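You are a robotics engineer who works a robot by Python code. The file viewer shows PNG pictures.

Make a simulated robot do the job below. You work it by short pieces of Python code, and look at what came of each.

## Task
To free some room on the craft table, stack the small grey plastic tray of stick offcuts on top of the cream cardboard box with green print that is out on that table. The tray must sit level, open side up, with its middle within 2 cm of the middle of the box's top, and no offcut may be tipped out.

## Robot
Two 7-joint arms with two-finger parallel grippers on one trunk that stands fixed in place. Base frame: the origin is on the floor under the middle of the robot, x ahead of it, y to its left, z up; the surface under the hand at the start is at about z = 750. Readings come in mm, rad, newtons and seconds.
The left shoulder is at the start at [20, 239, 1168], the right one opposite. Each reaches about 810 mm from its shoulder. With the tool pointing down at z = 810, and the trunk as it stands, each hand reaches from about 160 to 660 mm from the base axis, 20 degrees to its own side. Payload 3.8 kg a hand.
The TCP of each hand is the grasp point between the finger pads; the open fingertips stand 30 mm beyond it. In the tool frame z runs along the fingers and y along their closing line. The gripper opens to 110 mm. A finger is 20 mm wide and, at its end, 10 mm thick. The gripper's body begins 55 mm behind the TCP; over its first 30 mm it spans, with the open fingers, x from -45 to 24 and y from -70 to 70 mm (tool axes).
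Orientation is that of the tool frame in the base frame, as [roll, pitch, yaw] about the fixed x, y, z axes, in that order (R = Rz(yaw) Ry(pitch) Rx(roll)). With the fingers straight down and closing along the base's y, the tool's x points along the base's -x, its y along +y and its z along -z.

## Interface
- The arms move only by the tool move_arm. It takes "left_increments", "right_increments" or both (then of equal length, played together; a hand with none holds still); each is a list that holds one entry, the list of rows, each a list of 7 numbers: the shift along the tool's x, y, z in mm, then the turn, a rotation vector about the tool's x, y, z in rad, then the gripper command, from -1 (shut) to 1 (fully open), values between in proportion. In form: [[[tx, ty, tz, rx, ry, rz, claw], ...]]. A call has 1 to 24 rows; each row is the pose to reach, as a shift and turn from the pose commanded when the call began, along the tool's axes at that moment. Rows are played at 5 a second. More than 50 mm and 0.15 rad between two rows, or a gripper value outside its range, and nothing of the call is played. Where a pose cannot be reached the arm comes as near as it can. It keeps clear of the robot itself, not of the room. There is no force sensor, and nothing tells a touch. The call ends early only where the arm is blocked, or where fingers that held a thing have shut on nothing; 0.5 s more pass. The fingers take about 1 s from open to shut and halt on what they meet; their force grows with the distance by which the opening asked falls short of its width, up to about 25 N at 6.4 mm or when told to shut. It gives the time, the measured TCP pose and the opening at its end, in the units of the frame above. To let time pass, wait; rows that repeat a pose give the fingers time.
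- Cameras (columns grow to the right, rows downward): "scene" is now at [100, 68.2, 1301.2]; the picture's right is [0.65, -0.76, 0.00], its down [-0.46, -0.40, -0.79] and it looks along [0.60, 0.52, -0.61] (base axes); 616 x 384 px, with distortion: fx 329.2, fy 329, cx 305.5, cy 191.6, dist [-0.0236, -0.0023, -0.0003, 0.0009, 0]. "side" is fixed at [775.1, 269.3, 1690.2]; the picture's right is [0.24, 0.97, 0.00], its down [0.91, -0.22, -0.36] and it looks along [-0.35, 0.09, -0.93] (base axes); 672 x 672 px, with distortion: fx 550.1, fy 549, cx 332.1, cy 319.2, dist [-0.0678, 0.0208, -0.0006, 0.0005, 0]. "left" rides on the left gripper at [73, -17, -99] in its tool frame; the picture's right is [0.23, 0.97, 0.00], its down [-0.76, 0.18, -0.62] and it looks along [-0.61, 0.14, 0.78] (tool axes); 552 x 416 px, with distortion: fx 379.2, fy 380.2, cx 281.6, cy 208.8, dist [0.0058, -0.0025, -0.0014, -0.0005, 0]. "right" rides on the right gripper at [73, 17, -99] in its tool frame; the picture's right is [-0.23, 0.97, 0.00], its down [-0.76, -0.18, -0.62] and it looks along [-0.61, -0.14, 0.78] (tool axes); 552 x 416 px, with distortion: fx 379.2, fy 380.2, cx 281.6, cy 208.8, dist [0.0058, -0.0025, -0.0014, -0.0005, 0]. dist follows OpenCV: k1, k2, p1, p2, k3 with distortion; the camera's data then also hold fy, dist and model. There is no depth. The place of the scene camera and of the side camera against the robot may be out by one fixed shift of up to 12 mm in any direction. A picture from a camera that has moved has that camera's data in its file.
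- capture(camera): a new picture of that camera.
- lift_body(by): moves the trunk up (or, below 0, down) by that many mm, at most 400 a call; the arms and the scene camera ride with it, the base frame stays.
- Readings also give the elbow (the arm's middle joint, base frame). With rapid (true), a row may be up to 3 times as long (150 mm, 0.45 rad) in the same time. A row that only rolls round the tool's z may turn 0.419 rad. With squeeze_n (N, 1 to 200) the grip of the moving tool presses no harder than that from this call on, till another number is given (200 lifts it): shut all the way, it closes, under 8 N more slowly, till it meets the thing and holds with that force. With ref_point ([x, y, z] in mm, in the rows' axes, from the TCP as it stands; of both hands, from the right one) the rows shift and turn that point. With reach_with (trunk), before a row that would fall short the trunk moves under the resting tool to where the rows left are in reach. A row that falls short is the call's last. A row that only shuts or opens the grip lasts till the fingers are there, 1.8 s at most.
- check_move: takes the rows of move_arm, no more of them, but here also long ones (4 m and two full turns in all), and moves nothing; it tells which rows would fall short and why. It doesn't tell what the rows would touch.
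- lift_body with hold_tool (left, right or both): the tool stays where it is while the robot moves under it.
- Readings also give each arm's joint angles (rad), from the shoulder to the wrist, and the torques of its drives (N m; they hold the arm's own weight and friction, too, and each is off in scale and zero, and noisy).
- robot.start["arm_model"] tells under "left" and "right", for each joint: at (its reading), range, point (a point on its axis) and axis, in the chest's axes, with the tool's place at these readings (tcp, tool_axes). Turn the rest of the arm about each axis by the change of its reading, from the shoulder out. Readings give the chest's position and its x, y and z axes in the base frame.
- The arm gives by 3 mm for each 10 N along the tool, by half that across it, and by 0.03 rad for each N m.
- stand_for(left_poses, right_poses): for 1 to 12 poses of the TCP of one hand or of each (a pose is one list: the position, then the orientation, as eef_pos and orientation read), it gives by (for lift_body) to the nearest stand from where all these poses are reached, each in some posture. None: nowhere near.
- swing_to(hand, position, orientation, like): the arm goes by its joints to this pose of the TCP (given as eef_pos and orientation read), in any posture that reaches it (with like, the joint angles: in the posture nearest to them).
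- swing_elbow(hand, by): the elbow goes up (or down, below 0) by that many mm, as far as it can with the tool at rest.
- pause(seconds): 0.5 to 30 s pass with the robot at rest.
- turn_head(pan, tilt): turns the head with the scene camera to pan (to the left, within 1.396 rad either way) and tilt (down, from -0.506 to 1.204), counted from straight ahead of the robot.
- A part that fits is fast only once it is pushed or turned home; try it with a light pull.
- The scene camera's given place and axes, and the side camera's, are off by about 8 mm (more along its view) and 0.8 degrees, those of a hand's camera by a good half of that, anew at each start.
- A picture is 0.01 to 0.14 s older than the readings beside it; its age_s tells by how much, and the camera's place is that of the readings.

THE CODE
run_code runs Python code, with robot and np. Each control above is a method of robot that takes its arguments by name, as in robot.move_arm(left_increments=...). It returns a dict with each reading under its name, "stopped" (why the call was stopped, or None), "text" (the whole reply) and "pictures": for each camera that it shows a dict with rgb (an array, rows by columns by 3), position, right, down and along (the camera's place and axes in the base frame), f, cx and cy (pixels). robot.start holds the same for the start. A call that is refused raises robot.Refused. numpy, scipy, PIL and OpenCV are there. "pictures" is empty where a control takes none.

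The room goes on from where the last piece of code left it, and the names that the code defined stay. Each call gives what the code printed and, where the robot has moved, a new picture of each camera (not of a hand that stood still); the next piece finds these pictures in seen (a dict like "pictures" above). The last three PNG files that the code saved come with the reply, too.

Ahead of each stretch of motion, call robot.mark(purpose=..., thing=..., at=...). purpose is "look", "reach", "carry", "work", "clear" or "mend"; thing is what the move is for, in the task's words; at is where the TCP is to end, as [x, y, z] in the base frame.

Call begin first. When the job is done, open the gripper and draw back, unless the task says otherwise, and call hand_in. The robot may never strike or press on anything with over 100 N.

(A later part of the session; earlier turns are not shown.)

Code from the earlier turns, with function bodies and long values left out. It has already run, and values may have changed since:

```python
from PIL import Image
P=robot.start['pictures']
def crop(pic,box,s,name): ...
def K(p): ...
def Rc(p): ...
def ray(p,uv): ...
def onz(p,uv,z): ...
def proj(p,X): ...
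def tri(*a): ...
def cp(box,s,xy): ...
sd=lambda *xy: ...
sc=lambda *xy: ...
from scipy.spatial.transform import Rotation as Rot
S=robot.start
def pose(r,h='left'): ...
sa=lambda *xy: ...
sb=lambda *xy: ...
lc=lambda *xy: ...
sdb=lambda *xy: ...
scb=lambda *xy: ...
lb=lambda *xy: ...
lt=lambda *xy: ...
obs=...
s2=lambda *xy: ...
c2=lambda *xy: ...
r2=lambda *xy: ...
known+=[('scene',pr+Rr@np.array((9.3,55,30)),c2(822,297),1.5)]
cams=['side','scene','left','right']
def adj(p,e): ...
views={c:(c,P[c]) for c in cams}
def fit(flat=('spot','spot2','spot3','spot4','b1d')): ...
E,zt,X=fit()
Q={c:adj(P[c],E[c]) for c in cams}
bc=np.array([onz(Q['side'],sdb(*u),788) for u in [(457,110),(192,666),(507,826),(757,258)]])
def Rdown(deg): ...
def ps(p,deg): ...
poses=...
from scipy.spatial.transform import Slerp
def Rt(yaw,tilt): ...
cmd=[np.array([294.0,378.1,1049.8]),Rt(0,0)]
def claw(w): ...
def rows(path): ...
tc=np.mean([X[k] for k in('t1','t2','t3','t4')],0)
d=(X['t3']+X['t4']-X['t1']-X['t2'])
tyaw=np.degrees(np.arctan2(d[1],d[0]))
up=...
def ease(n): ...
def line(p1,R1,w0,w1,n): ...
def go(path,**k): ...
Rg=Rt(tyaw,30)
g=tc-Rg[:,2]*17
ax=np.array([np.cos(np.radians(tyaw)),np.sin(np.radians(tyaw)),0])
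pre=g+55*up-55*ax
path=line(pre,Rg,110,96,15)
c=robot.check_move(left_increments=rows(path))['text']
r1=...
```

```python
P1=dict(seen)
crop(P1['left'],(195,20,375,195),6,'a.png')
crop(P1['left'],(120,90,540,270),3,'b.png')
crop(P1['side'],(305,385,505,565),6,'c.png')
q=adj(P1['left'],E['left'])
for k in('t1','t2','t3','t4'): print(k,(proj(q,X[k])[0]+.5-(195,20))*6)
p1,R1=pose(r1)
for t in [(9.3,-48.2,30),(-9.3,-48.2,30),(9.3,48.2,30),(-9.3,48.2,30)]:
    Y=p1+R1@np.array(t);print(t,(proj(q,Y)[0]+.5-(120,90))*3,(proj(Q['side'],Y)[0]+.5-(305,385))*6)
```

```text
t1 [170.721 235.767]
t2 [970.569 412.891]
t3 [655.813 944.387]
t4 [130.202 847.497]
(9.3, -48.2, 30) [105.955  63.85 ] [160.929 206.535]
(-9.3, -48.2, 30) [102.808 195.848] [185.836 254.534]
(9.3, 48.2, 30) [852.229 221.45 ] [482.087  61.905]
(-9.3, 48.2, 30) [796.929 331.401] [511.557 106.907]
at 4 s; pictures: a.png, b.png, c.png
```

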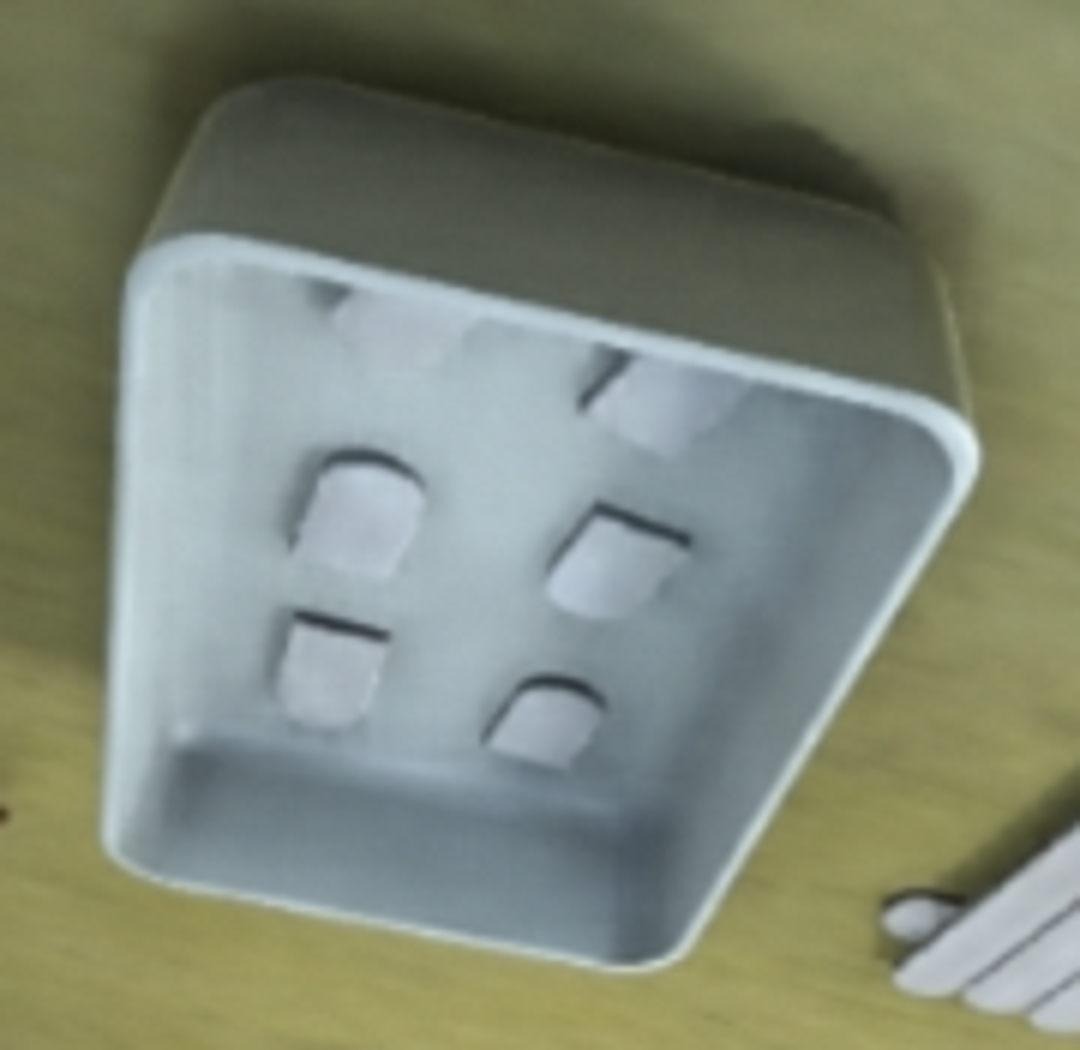

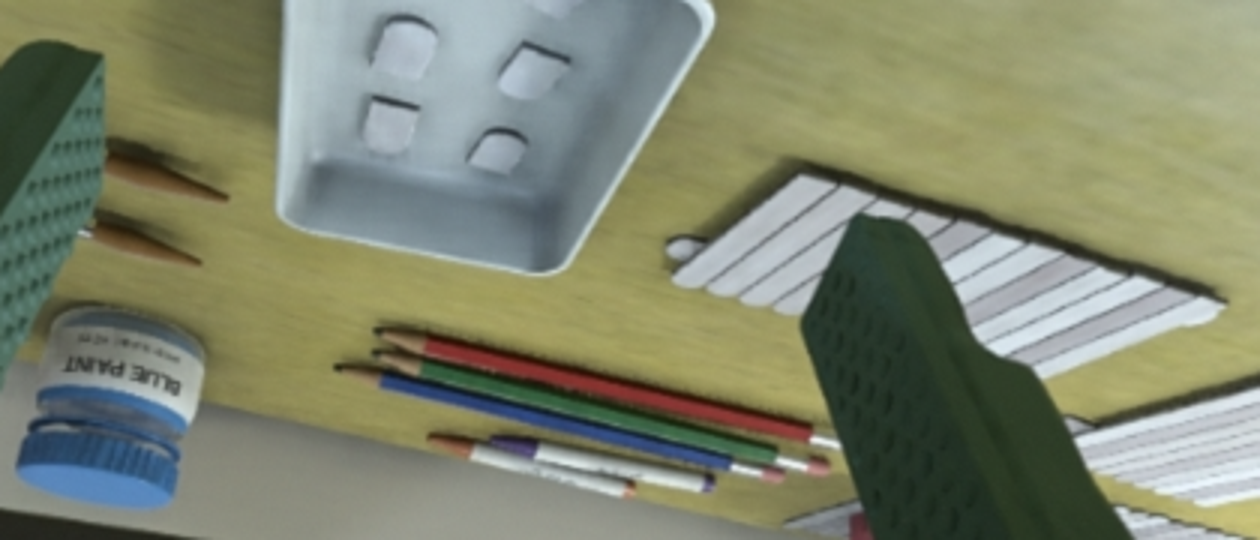

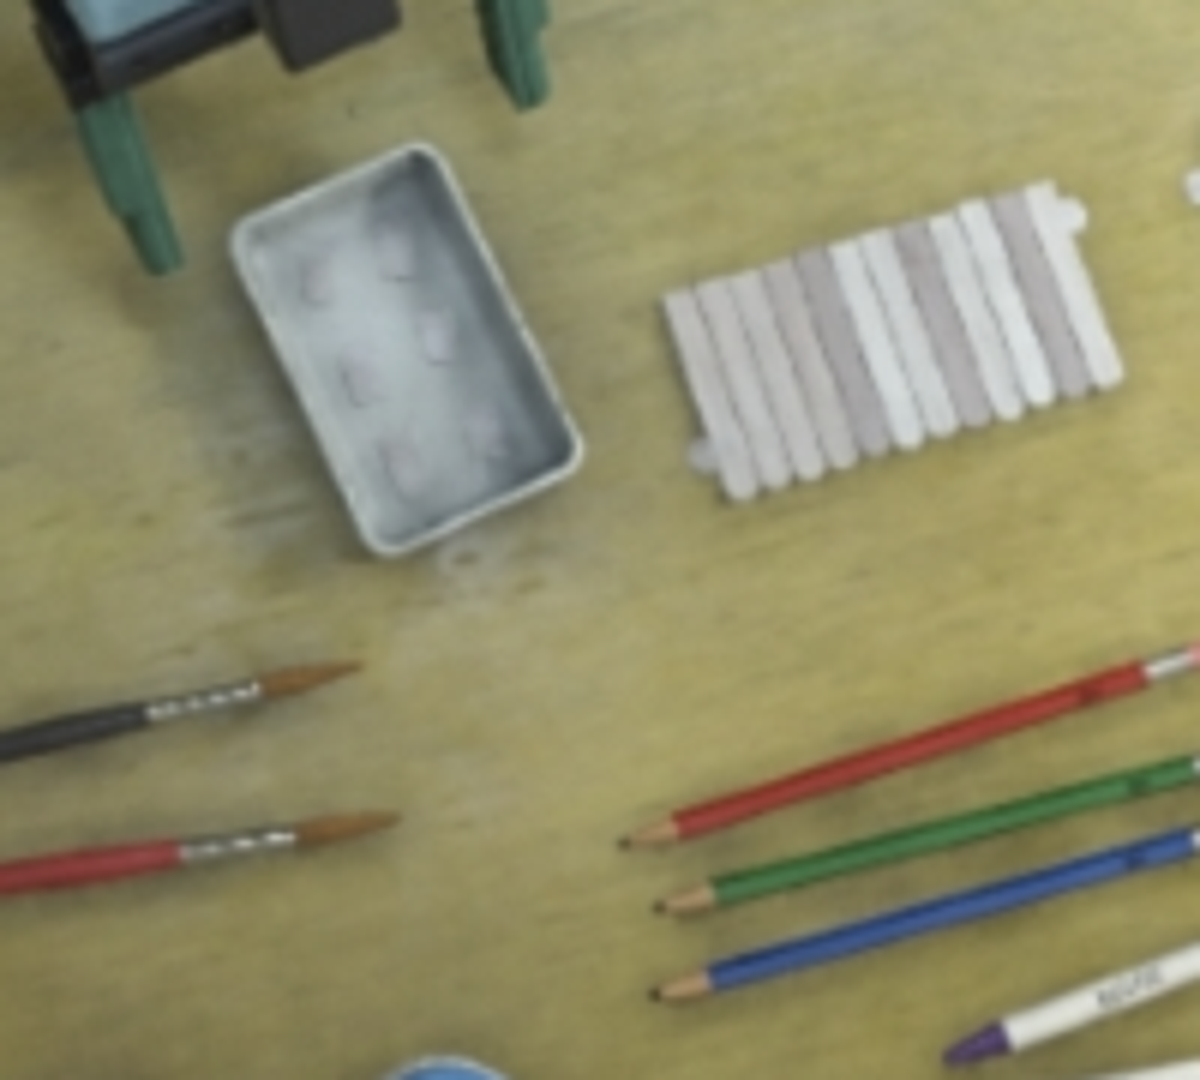

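```python
views['left1']=('left',P1['left'])
la=lambda *xy:cp((195,20),6,xy); lb1=lambda *xy:cp((120,90),3,xy); s3=lambda *xy:cp((305,385),6,xy)
obs['t1']['left1']=la(168,251);obs['t2']['left1']=la(957,436);obs['t3']['left1']=la(660,964);obs['t4']['left1']=la(118,864)
obs['brush1']=dict(left1=lb1(230,199),side=s3(364,665))
obs['brush2']=dict(left1=lb1(203,263),side=s3(402,817))
obs['pen1']=dict(left1=lb1(375,330),side=s3(620,845))
obs['pen2']=dict(left1=lb1(373,354),side=s3(655,908))
obs['pen3']=dict(left1=lb1(335,367),side=s3(651,995))
obs['f1']=dict(left1=lb1(802,173),side=s3(663,297))
obs['f2']=dict(left1=lb1(667,246),side=s3(690,460))
known+=[('side',p1+R1@np.array(t),uv,.7) for t,uv in [((-9.3,-48.2,30),s3(184,264)),((-9.3,48.2,30),s3(519,111))]]
known+=[('left1',p1+R1@np.array(t),uv,2.) for t,uv in [((9.3,-48.2,30),lb1(104,55)),((-9.3,-48.2,30),lb1(103,188)),((9.3,48.2,30),lb1(856,213)),((-9.3,48.2,30),lb1(800,324))]]
np.set_printoptions(precision=1,suppress=True)
E,zt,X=fit();Q={v:adj(p,E[c]) for v,(c,p) in views.items()}
tc=np.mean([X[k] for k in('t1','t2','t3','t4')],0)
d=(X['t3']+X['t4']-X['t1']-X['t2']);tyaw=np.degrees(np.arctan2(d[1],d[0]));print(tc,tyaw)
Rz=Rot.from_euler('z',tyaw,degrees=True).as_matrix()
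for u in [(120,350),(104,780),(930,560),(740,875),(400,272),(800,367),(250,902),(550,960)]: print('rim',Rz.T@(onz(Q['left1'],la(*u),tc[2])-tc))
for u in [(400,97),(800,192)]: print('base',Rz.T@(onz(Q['left1'],la(*u),zt)-tc))
```

```text
known left [-0.6 -1.7]
  known left [ 0.1 -2. ]
  known left1 [0.8 1.7]
side [ 5.7 -8.1  5.8] [-0.1  0.1  0.1]
scene [-3.1  9.   3.1] [-0.5  0.5 -0.1]
left [ 2.3 -1.4 -0.8] [-0.  -0.3  0. ]
right [2.  0.3 7.7] [ 0.1  0.2 -0.2]
table 748.5068342674697
p1 [325.3 295.5 750.6]
p2 [330.6 442.6 749. ]
p3 [441.7 438.9 749.9]
p4 [435.5 291.1 751.1]
knot [343.1 324.  753.3]
spot [325.4 271.6 748.3]
spot2 [463.4 286.5 748.5]
spot3 [552.  372.1 748.6]
spot4 [537.7 454.9 748.5]
bw [656.8 129.8 752.3]
bb [668.6 165.3 751.6]
br [657.  201.3 749.9]
t1 [606.4 337.7 770.4]
t2 [595.6 395.  770.6]
t3 [689.2 414.1 769.2]
t4 [699.9 354.4 770. ]
b1 [428.3 723.3 790.5]
b1d [429.  723.4 748.5]
b2 [518.5 638.8 789.4]
b3 [559.1 683.2 788.9]
k1 [721.3 119.8 750.7]
k2 [746.4 119.8 750.1]
brush1 [726.8 344.1 754.3]
brush2 [767.4 343.7 754.3]
pen1 [788.5 398.5 751.9]
pen2 [806.2 403.1 752.7]
pen3 [826.9 396.  752.2]
f1 [650.  451.7 751.6]
f2 [695.5 445.7 750.5]
[647.8 375.3 770.1] 10.86562820408486
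rim [-35.9 -32.2   0. ]
rim [ 29.4 -32.2   0. ]
rim [-32.2  32.6   0. ]
rim [23.3 32.7  0. ]
rim [-50.5 -13.1   0. ]
rim [-50.2  16.2   0. ]
rim [ 50.2 -15.7   0. ]
rim [50.5 18.3  0. ]
base [-44.4 -15.1 -21.6]
base [-44.6  16.4 -21.6]
at 4 s; pictures: none, as the robot has not moved
```

```python
Rg=Rt(tyaw,30);g=tc-Rg[:,2]*17
robot.mark(purpose='reach',thing='small grey plastic tray of stick offcuts',at=[float(v) for v in g])
path=line(g,Rg,96,90,6)+[(g,Rg,0)]
r2=go(path,squeeze_n=10)
```

```text
time: 7.1
left_eef_pos: [638.9, 373.6, 785.3]
left_orientation: [3.139, 0.523, -2.952]
left_gripper_width: 64.1
left_joint angles: [0.855, 0.532, -0.766, 0.927, 0.658, -0.998, 0.436]
left_joint torques: [16.03, 4.24, 4.21, 2.81, -0.17, 0.4, 0.02]
left_elbow: [250.5, 385.5, 997.3]
right_eef_pos: [421.9, 14.8, 1044.5]
right_orientation: [3.141, 0.0, -3.14]
right_gripper_width: 109.9
right_joint angles: [1.543, 0.173, -1.332, 1.578, -1.597, 1.805, -1.744]
right_joint torques: [16.8, -0.69, 9.09, 0.13, 0.1, 0.14, 0.12]
right_elbow: [344.1, -265.3, 1166.7]
left joints allow a turn about the tool's z of: [3.665, -3.491]
trunk travel left (down, up): [-265.0, 305.0]
chest position: [-0.1, 0.0, 1167.6]
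chest axes: [[1.0, 0.0, 0.0], [0.0, 1.0, 0.0], [0.0, 0.0, 1.0]]
head pan, tilt: [0.712, 0.656] 
stopped None
err [-0.5 -0.1  0.5] [0.1 0.1 0.1]
at 7 s; pictures: scene, left, side
```

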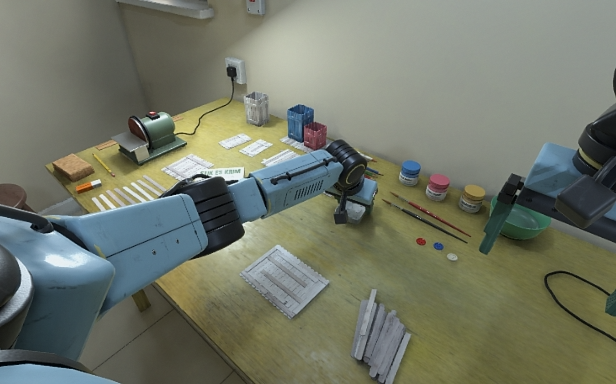

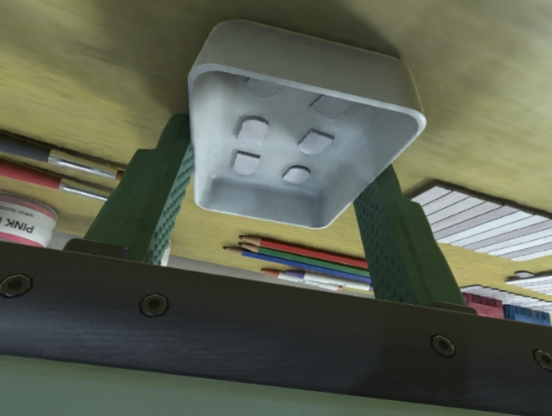

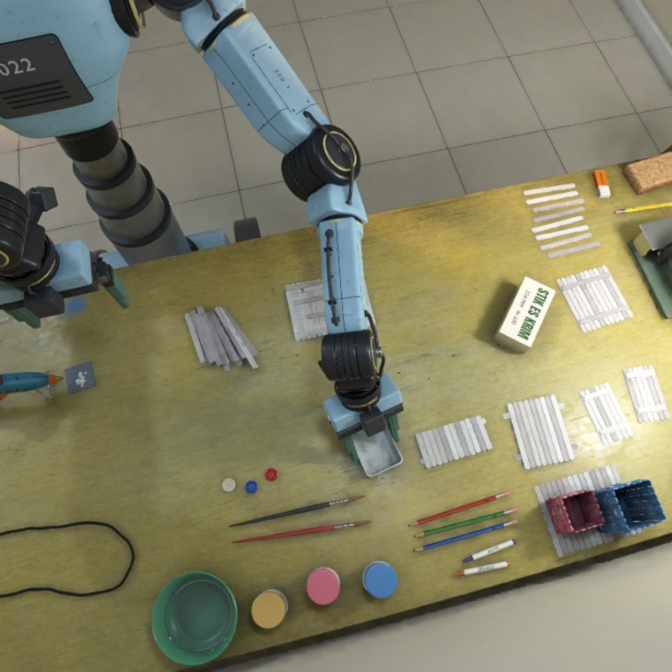

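```python
P2=dict(seen)
zb=np.mean([X[k][2] for k in('b1','b2','b3')])
bc=np.array([onz(Q['side'],sdb(*u),zb) for u in [(457,110),(192,666),(507,826),(757,258)]]);bm=bc.mean(0)
d=bc[1]+bc[2]-bc[0]-bc[3];byaw=np.degrees(np.arctan2(d[1],d[0]))+90;print(bm,byaw)
Rp=Rt(byaw,30);b=np.array([bm[0],bm[1],tc[2]+zb-zt])-Rp[:,2]*17
hov=b+28*up
C=[g,g+up*110,hov+up*45,hov]
tt=np.linspace(0,1,500)[:,None]
B=(1-tt)**3*C[0]+3*(1-tt)**2*tt*C[1]+3*(1-tt)*tt**2*C[2]+tt**3*C[3]
L=np.r_[0,np.cumsum(np.linalg.norm(np.diff(B,axis=0),axis=1))]
path=[]
for s in ease(20):
    p=np.array([np.interp(s*L[-1],L,B[:,i]) for i in range(3)])
    f=np.linalg.norm((p-g)[:2])/np.linalg.norm((hov-g)[:2])
    path.append((p,Rt(tyaw+(byaw-tyaw)*f,30),0))
print(np.array([p for p,_,_ in path]))
c=robot.check_move(left_increments=rows(path+[(b,Rp,0)]))['text'];print(c)
if 'every row' in c:
    robot.mark(purpose='carry',thing='small grey plastic tray of stick offcuts',at=[float(v) for v in b])
    r3=go(path)
```

```text
[493.6 703.  789.6] 46.99767426954056
[[639.4 373.7 787.3]
 [639.  374.6 794.6]
 [637.4 378.1 806. ]
 [633.5 386.4 819.7]
 [627.  400.2 833.3]
 [618.2 418.9 845.6]
 [607.6 441.4 855.9]
 [595.8 466.7 864.4]
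 [583.  493.9 871. ]
 [569.8 522.1 875.8]
 [556.5 550.4 879. ]
 [543.4 578.2 880.6]
 [531.  604.7 880.7]
 [519.6 629.  879.4]
 [509.5 650.7 876.9]
 [500.9 668.9 873.2]
 [494.2 683.2 868.2]
 [489.8 692.7 862.3]
 [488.  696.5 856.3]
 [487.8 696.8 853.9]]
every row is in reach
time: 11.4
left_eef_pos: [488.3, 696.7, 854.0]
left_orientation: [3.14, 0.524, -2.322]
left_gripper_width: 64.1
left_joint angles: [0.688, 1.052, -0.538, 0.941, 0.845, -1.058, 0.59]
left_joint torques: [11.33, 11.83, 4.93, 1.76, -0.38, 0.41, 0.11]
left_elbow: [151.0, 511.6, 1051.7]
right_eef_pos: [422.0, 14.8, 1044.4]
right_orientation: [3.141, 0.0, -3.14]
right_gripper_width: 109.9
right_joint angles: [1.545, 0.173, -1.33, 1.576, -1.595, 1.806, -1.744]
right_joint torques: [17.18, 0.29, 9.05, 0.33, -0.02, 0.11, 0.07]
right_elbow: [344.1, -265.3, 1166.7]
left joints allow a turn about the tool's z of: [3.665, -3.491]
trunk travel left (down, up): [-265.0, 305.0]
chest position: [0.2, 0.5, 1166.7]
chest axes: [[1.0, 0.0, -0.0001], [0.0, 1.0, 0.0], [0.0001, 0.0, 1.0]]
head pan, tilt: [0.712, 0.656] 
stopped None
err [ 0.5 -0.1  0.1] [0.1 0.  0. ]
at 11 s; pictures: scene, left, side
```

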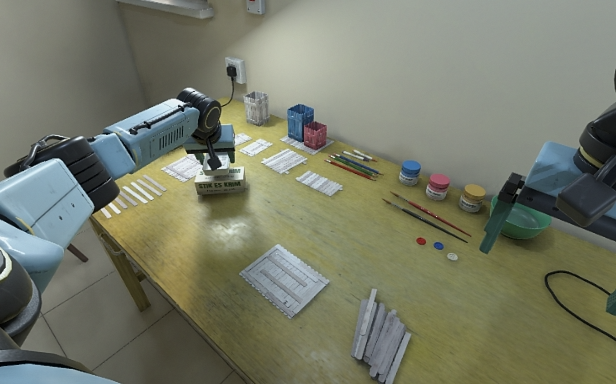

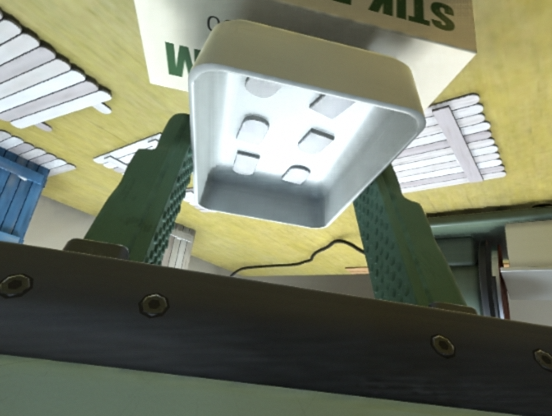

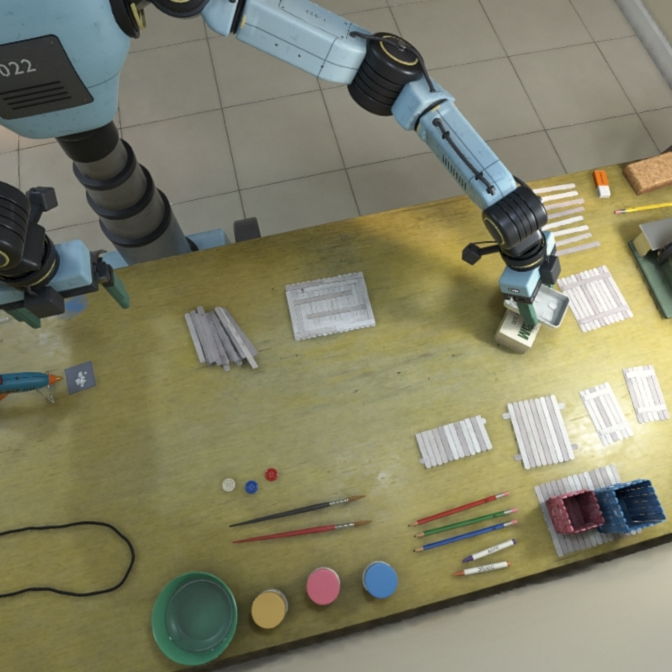

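```python
P3=dict(seen)
q=adj(P3['left'],E['left'])
print((proj(q,bc)+.5-(120,0))*3)
crop(P3['left'],(120,0,500,240),3,'a.png')
crop(P3['side'],(480,260,590,365),9,'b.png')
crop(P3['scene'],(180,140,260,205),12,'c.png')
```

```text
[[1072.1  152.3]
 [   8.  -127.6]
 [  81.4  246.3]
 [ 834.4  409.3]]
at 11 s; pictures: a.png, b.png, c.png
```

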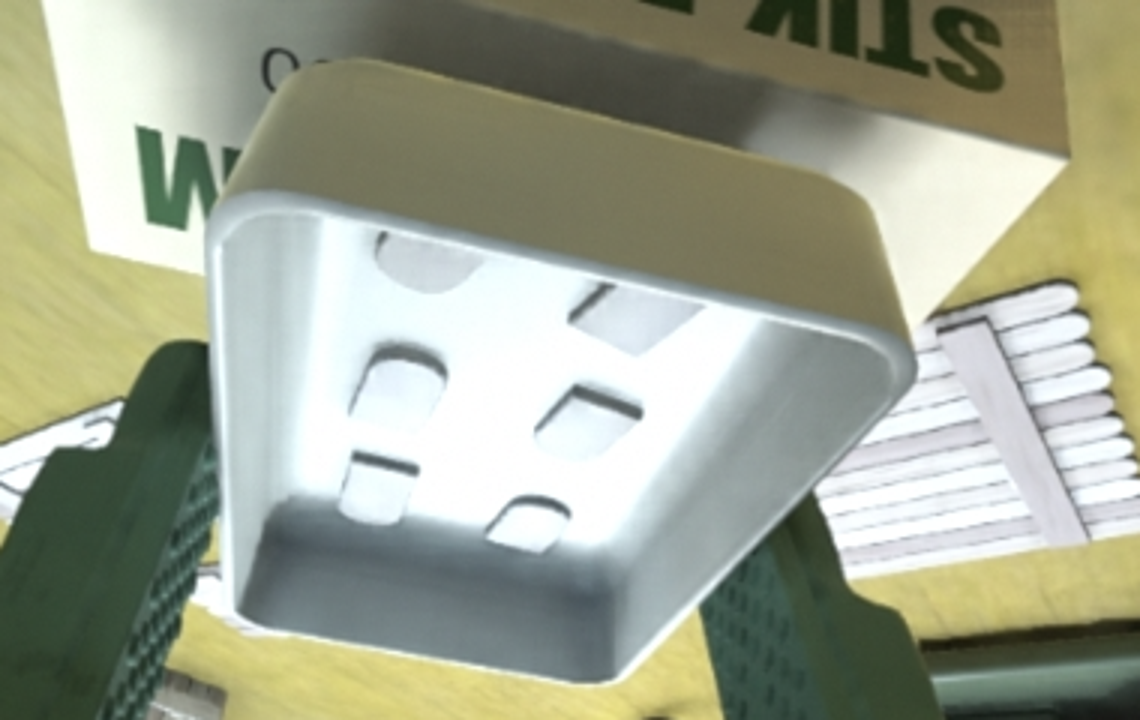

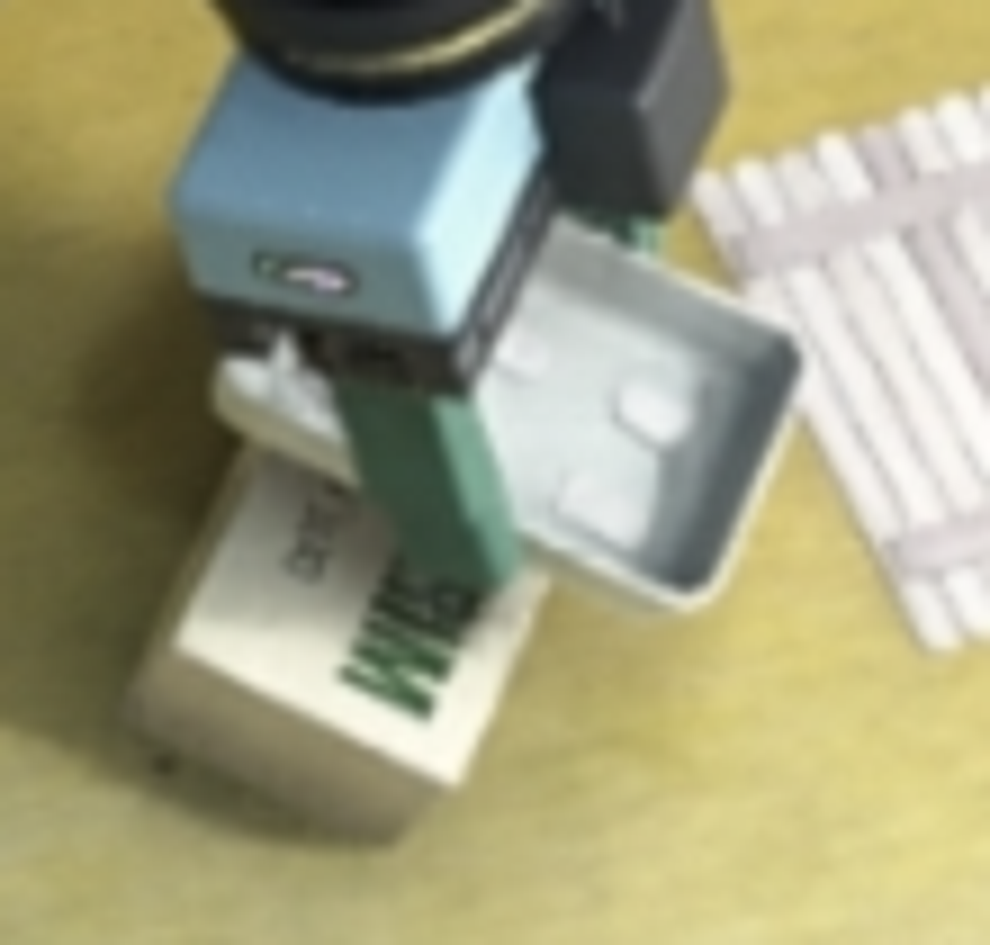

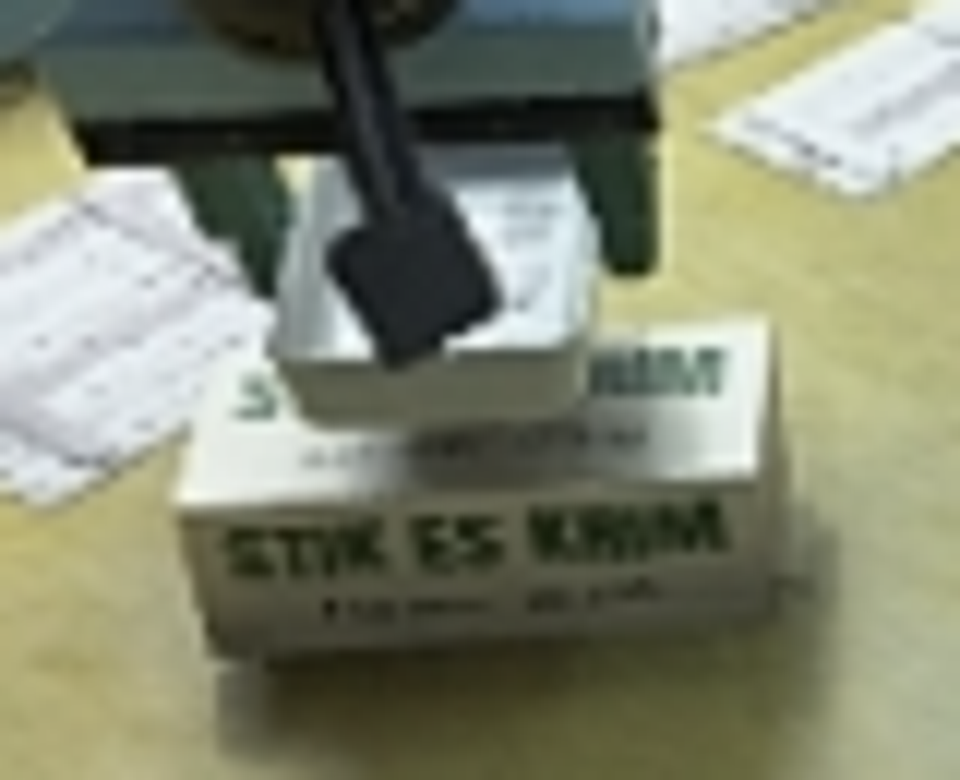

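```python
b2=b-0.4*up
robot.mark(purpose='carry',thing='small grey plastic tray of stick offcuts',at=[float(v) for v in b2])
r4=go(line(b2,Rp,0,0,5))
P4=dict(left=robot.capture(camera='left')['pictures']['left'])
q=adj(P4['left'],E['left'])
print((proj(q,bc)+.5-(100,0))*2)
crop(P4['left'],(100,0,552,260),2,'a.png')
crop(P4['left'],(120,0,500,240),3,'b.png')
```

```text
time: 12.8
left_eef_pos: [487.7, 696.3, 827.4]
left_orientation: [3.139, 0.527, -2.324]
left_gripper_width: 64.1
left_joint angles: [0.675, 1.011, -0.543, 0.876, 0.829, -0.998, 0.578]
left_joint torques: [10.48, 11.27, 4.22, 1.87, -0.09, 0.22, 0.12]
left_elbow: [155.7, 505.5, 1039.3]
right_eef_pos: [421.7, 14.7, 1044.5]
right_orientation: [3.141, 0.0, -3.14]
right_gripper_width: 109.9
right_joint angles: [1.545, 0.173, -1.33, 1.576, -1.595, 1.806, -1.744]
right_joint torques: [16.83, -0.74, 9.08, 0.69, 0.06, 0.04, 0.09]
right_elbow: [344.1, -265.3, 1166.7]
left joints allow a turn about the tool's z of: [3.665, -3.491]
trunk travel left (down, up): [-265.0, 305.0]
chest position: [0.0, 0.4, 1166.7]
chest axes: [[1.0, 0.0, 0.0001], [0.0, 1.0, 0.0001], [-0.0001, -0.0001, 1.0]]
head pan, tilt: [0.712, 0.656] 
stopped None
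err [-0.1 -0.5  1.9] [ 0.2 -0.  -0.1]
[[768.3 226.1]
 [ -4.9  41.3]
 [ 63.8 263.6]
 [596.9 369.8]]
at 13 s; pictures: scene, left, side, a.png, b.png
```

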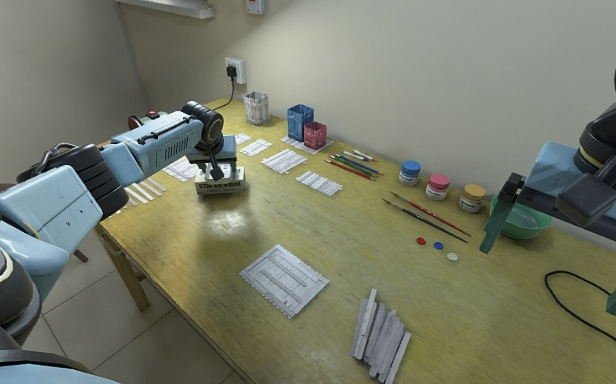

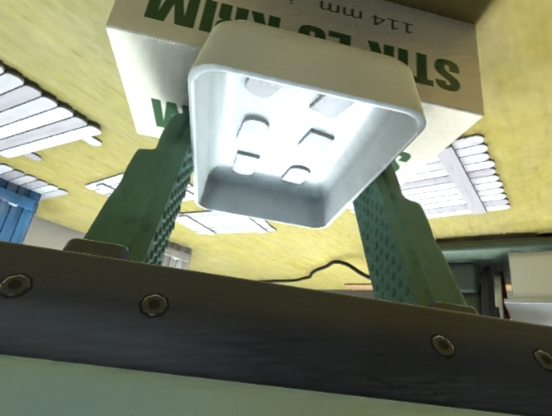

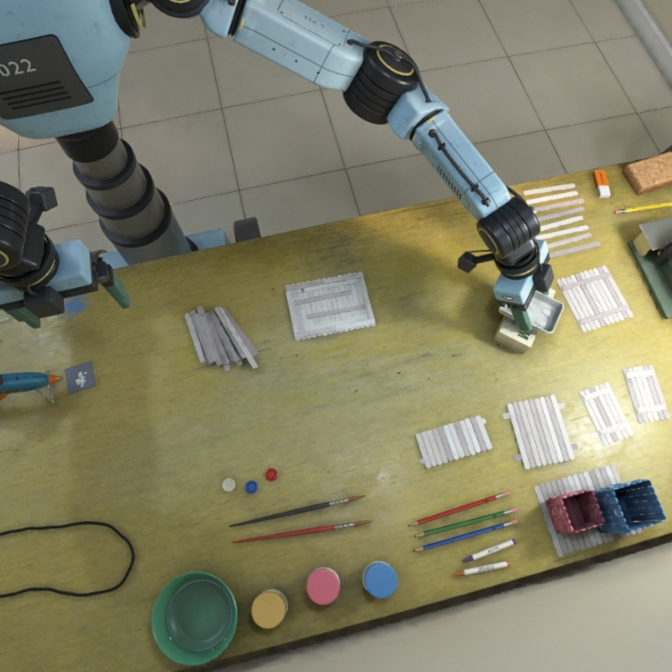

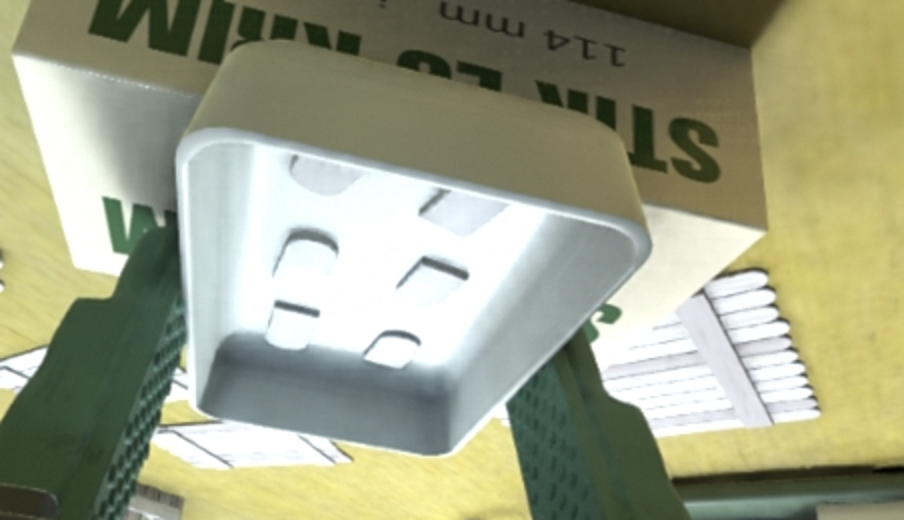

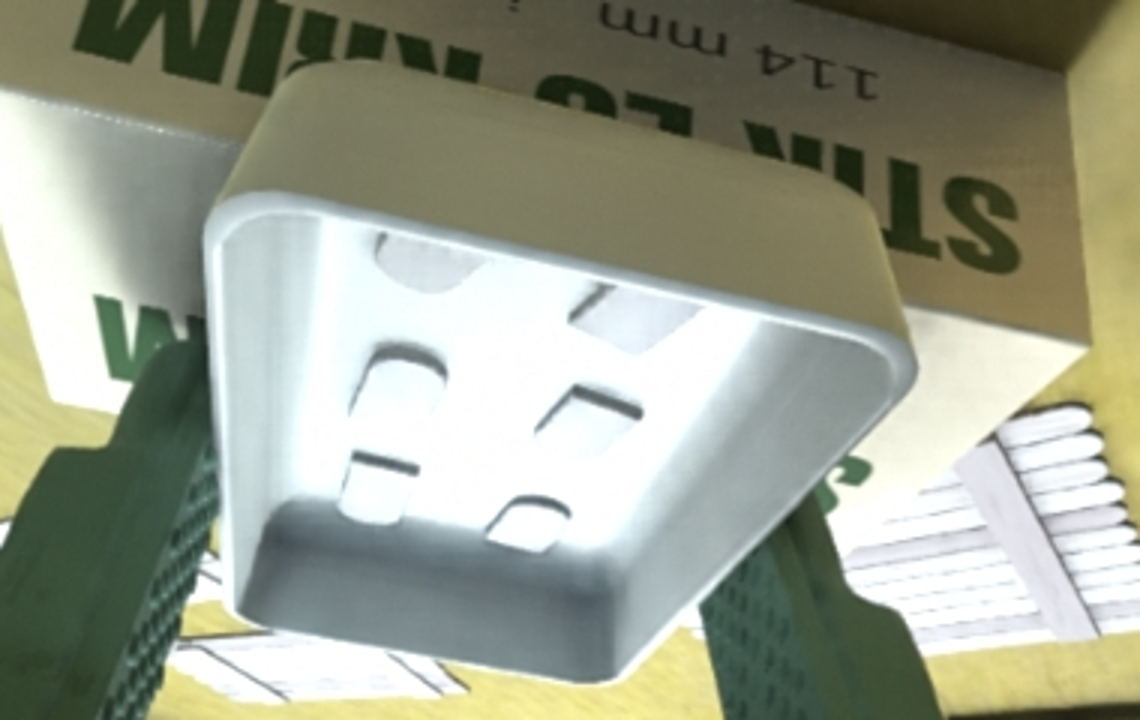

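```python
views['left3']=('left',P3['left']);views['left4']=('left',P4['left'])
l3=lambda *xy:cp((120,0),3,xy); l4=lambda *xy:cp((100,0),2,xy)
obs['b1'].update(left3=l3(1069,158),left4=l3(1091,347))
obs['b2'].update(left4=l4(13,53))
obs['b3'].update(left3=l3(91,249),left4=l3(50,401))
obs['b1d'].update(left4=l3(1066,72))
E,zt,X=fit();Q={v:adj(p,E[c]) for v,(c,p) in views.items()}
print('box height',np.mean([X[k][2] for k in('b1','b2','b3')])-zt,'hand risen',r4['left_eef_pos'][2]-r2['left_eef_pos'][2])
p4,R4=pose(r4);print((X['b1']+X['b3'])/2,p4+R4[:,2]*17)
```

```text
res spot scene [-0.3 -1. ]
  res t2 left [-1.   0.2]
  known left [-0.1 -1.7]
  known left1 [1.2 2.1]
  known left1 [0.5 1.7]
  known left1 [-1.4  1.8]
side [ 4.7 -6.2  4.8] [0.  0.2 0. ]
scene [-2.5  9.   2.4] [-0.5  0.5 -0.1]
left [ 2.  -1.5 -1.1] [-0.  -0.2  0. ]
right [2.  0.4 7.7] [ 0.1  0.2 -0.2]
table 749.3691783209345
p1 [325.  295.7 750.8]
p2 [330.1 442.8 749.4]
p3 [441.3 439.2 750. ]
p4 [435.2 291.3 751.1]
knot [342.7 324.2 753.5]
spot [325.  271.8 749.1]
spot2 [462.6 286.8 749.3]
spot3 [551.  372.3 749.4]
spot4 [536.7 455.  749.4]
bw [656.7 129.8 752. ]
bb [668.6 165.4 751.2]
br [656.9 201.5 749.6]
t1 [606.3 337.6 770.3]
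t2 [595.6 395.  770.3]
t3 [689.2 414.2 769. ]
t4 [699.9 354.5 769.9]
b1 [428.  723.6 790.6]
b1d [427.8 723.6 749.5]
b2 [518.3 641.5 789. ]
b3 [558.7 683.9 789.5]
k1 [721.2 119.9 750.3]
k2 [746.4 119.9 749.7]
brush1 [726.9 344.1 754.1]
brush2 [767.5 343.7 754.1]
pen1 [788.6 398.7 751.7]
pen2 [806.2 403.3 752.4]
pen3 [827.  396.1 751.9]
f1 [650.  451.9 751.3]
f2 [695.5 445.8 750.3]
box height 40.32431796614469 hand risen 42.10000000000002
[493.3 703.7 790. ] [493.5 702.6 812.7]
at 13 s; pictures: none, as the robot has not moved
```

```python
ax=np.array([np.cos(np.radians(byaw)),np.sin(np.radians(byaw)),0])
end=b2+110*up-105*ax
path=[(b2,Rp,90)]+line(end,Rp,90,110,8)
c=robot.check_move(left_increments=rows(path))['text'];print(c)
if 'every row' in c:
    robot.mark(purpose='clear',thing='small grey plastic tray of stick offcuts',at=[float(v) for v in end])
    r5=go(path)
```

```text
every row is in reach
time: 15.4
left_eef_pos: [417.2, 619.9, 936.1]
left_orientation: [3.139, 0.521, -2.322]
left_gripper_width: 109.6
left_joint angles: [0.323, 1.499, -0.463, 1.669, 1.03, -1.162, 1.079]
left_joint torques: [7.43, 13.82, 7.39, -1.16, -0.36, 0.23, -0.01]
left_elbow: [58.6, 558.8, 1144.0]
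right_eef_pos: [421.9, 14.8, 1044.4]
right_orientation: [3.141, 0.0, -3.14]
right_gripper_width: 109.9
right_joint angles: [1.543, 0.173, -1.332, 1.578, -1.597, 1.805, -1.744]
right_joint torques: [16.95, 0.15, 8.97, 0.23, 0.04, 0.13, 0.0]
right_elbow: [344.1, -265.3, 1166.7]
left joints allow a turn about the tool's z of: [4.014, -1.92]
trunk travel left (down, up): [-265.0, 305.0]
chest position: [-0.6, -0.8, 1168.8]
chest axes: [[1.0, 0.0, 0.0], [0.0, 1.0, 0.0], [0.0, 0.0, 1.0]]
head pan, tilt: [0.712, 0.656] 
stopped None
err [ 1.  -0.1  0.6] [-0.   0.2  0. ]
at 15 s; pictures: scene, left, side
```

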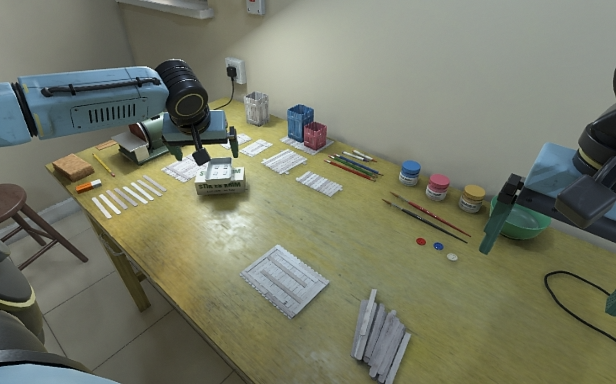

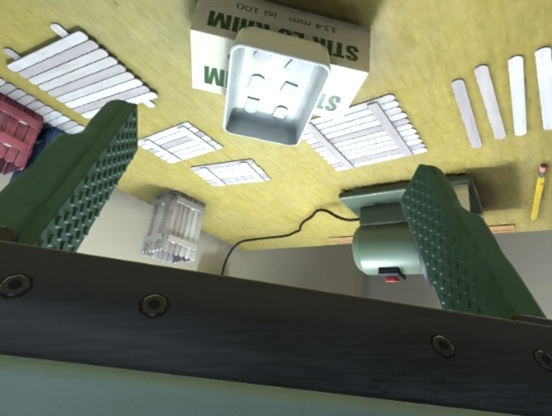

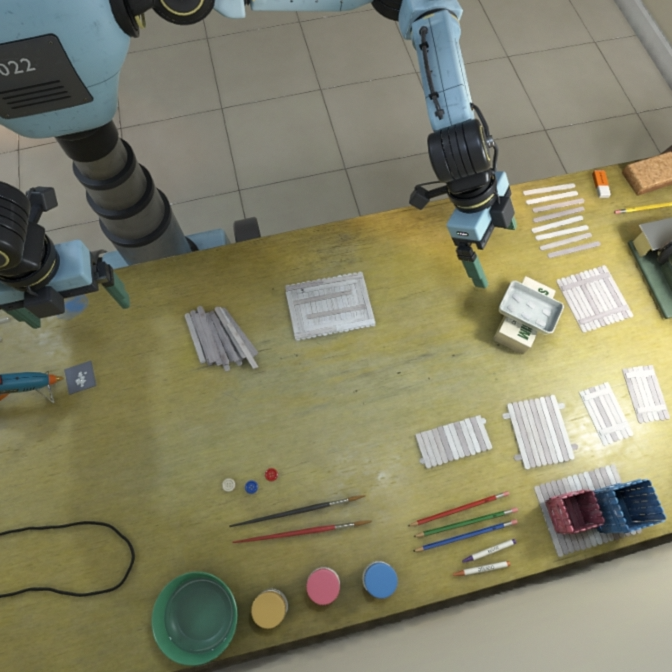

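```python
from PIL import ImageDraw
mid=(X['b1']+X['b3'])/2;ay=np.cross(up,ax)
rim=np.array([mid+22*up+a*50*ax+c*32.5*ay for a,c in[(1,1),(1,-1),(-1,-1),(-1,1),(1,1)]])
for cam,box,s,n in [('side',(480,265,580,365),9,'a.png'),('left',(175,0,385,160),5,'b.png')]:
    crop(seen[cam],box,s,n);im=Image.open(n)
    uv=(proj(adj(seen[cam],E[cam]),rim)+.5-box[:2])*s
    ImageDraw.Draw(im).line([tuple(u) for u in uv],fill=(255,0,0),width=1);im.save(n)
```

```text
at 15 s; pictures: a.png, b.png
```

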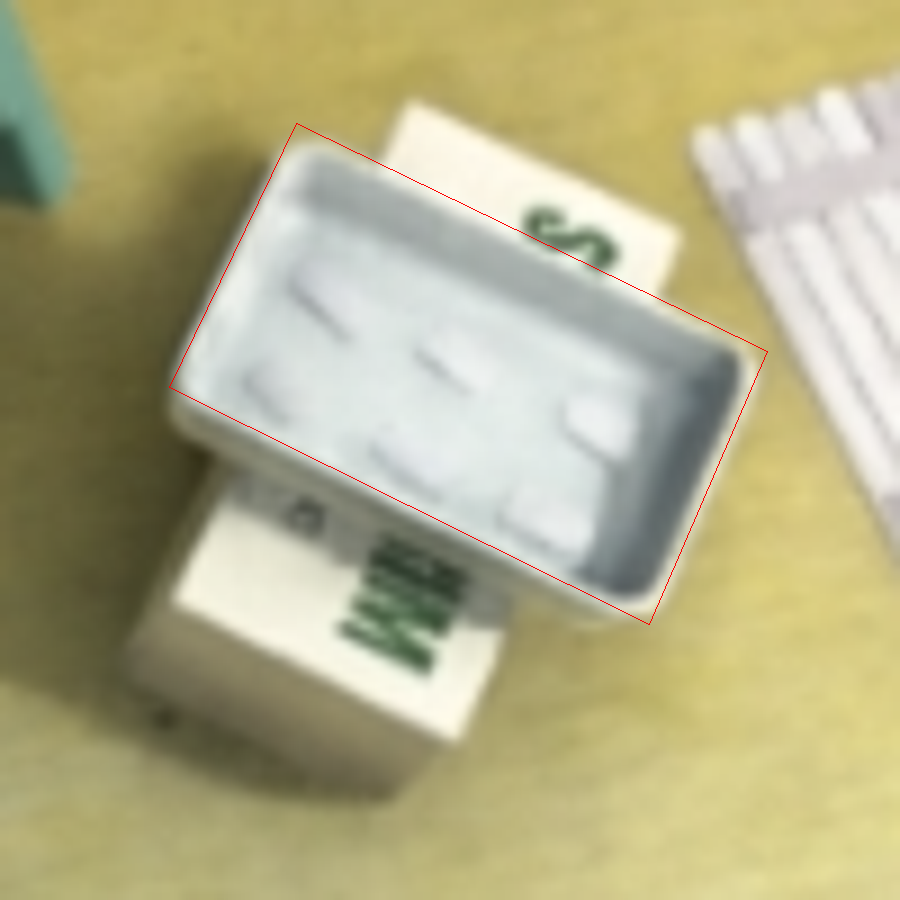

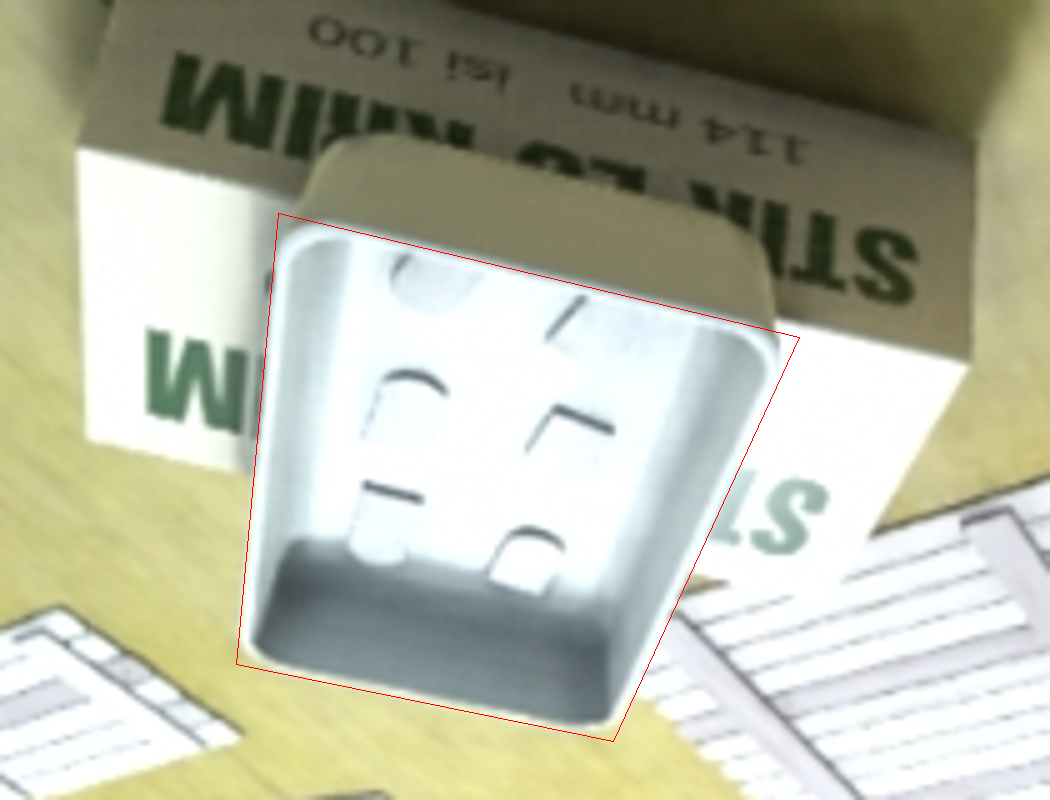

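Request:
hand_in()

```text
Handed in.
```

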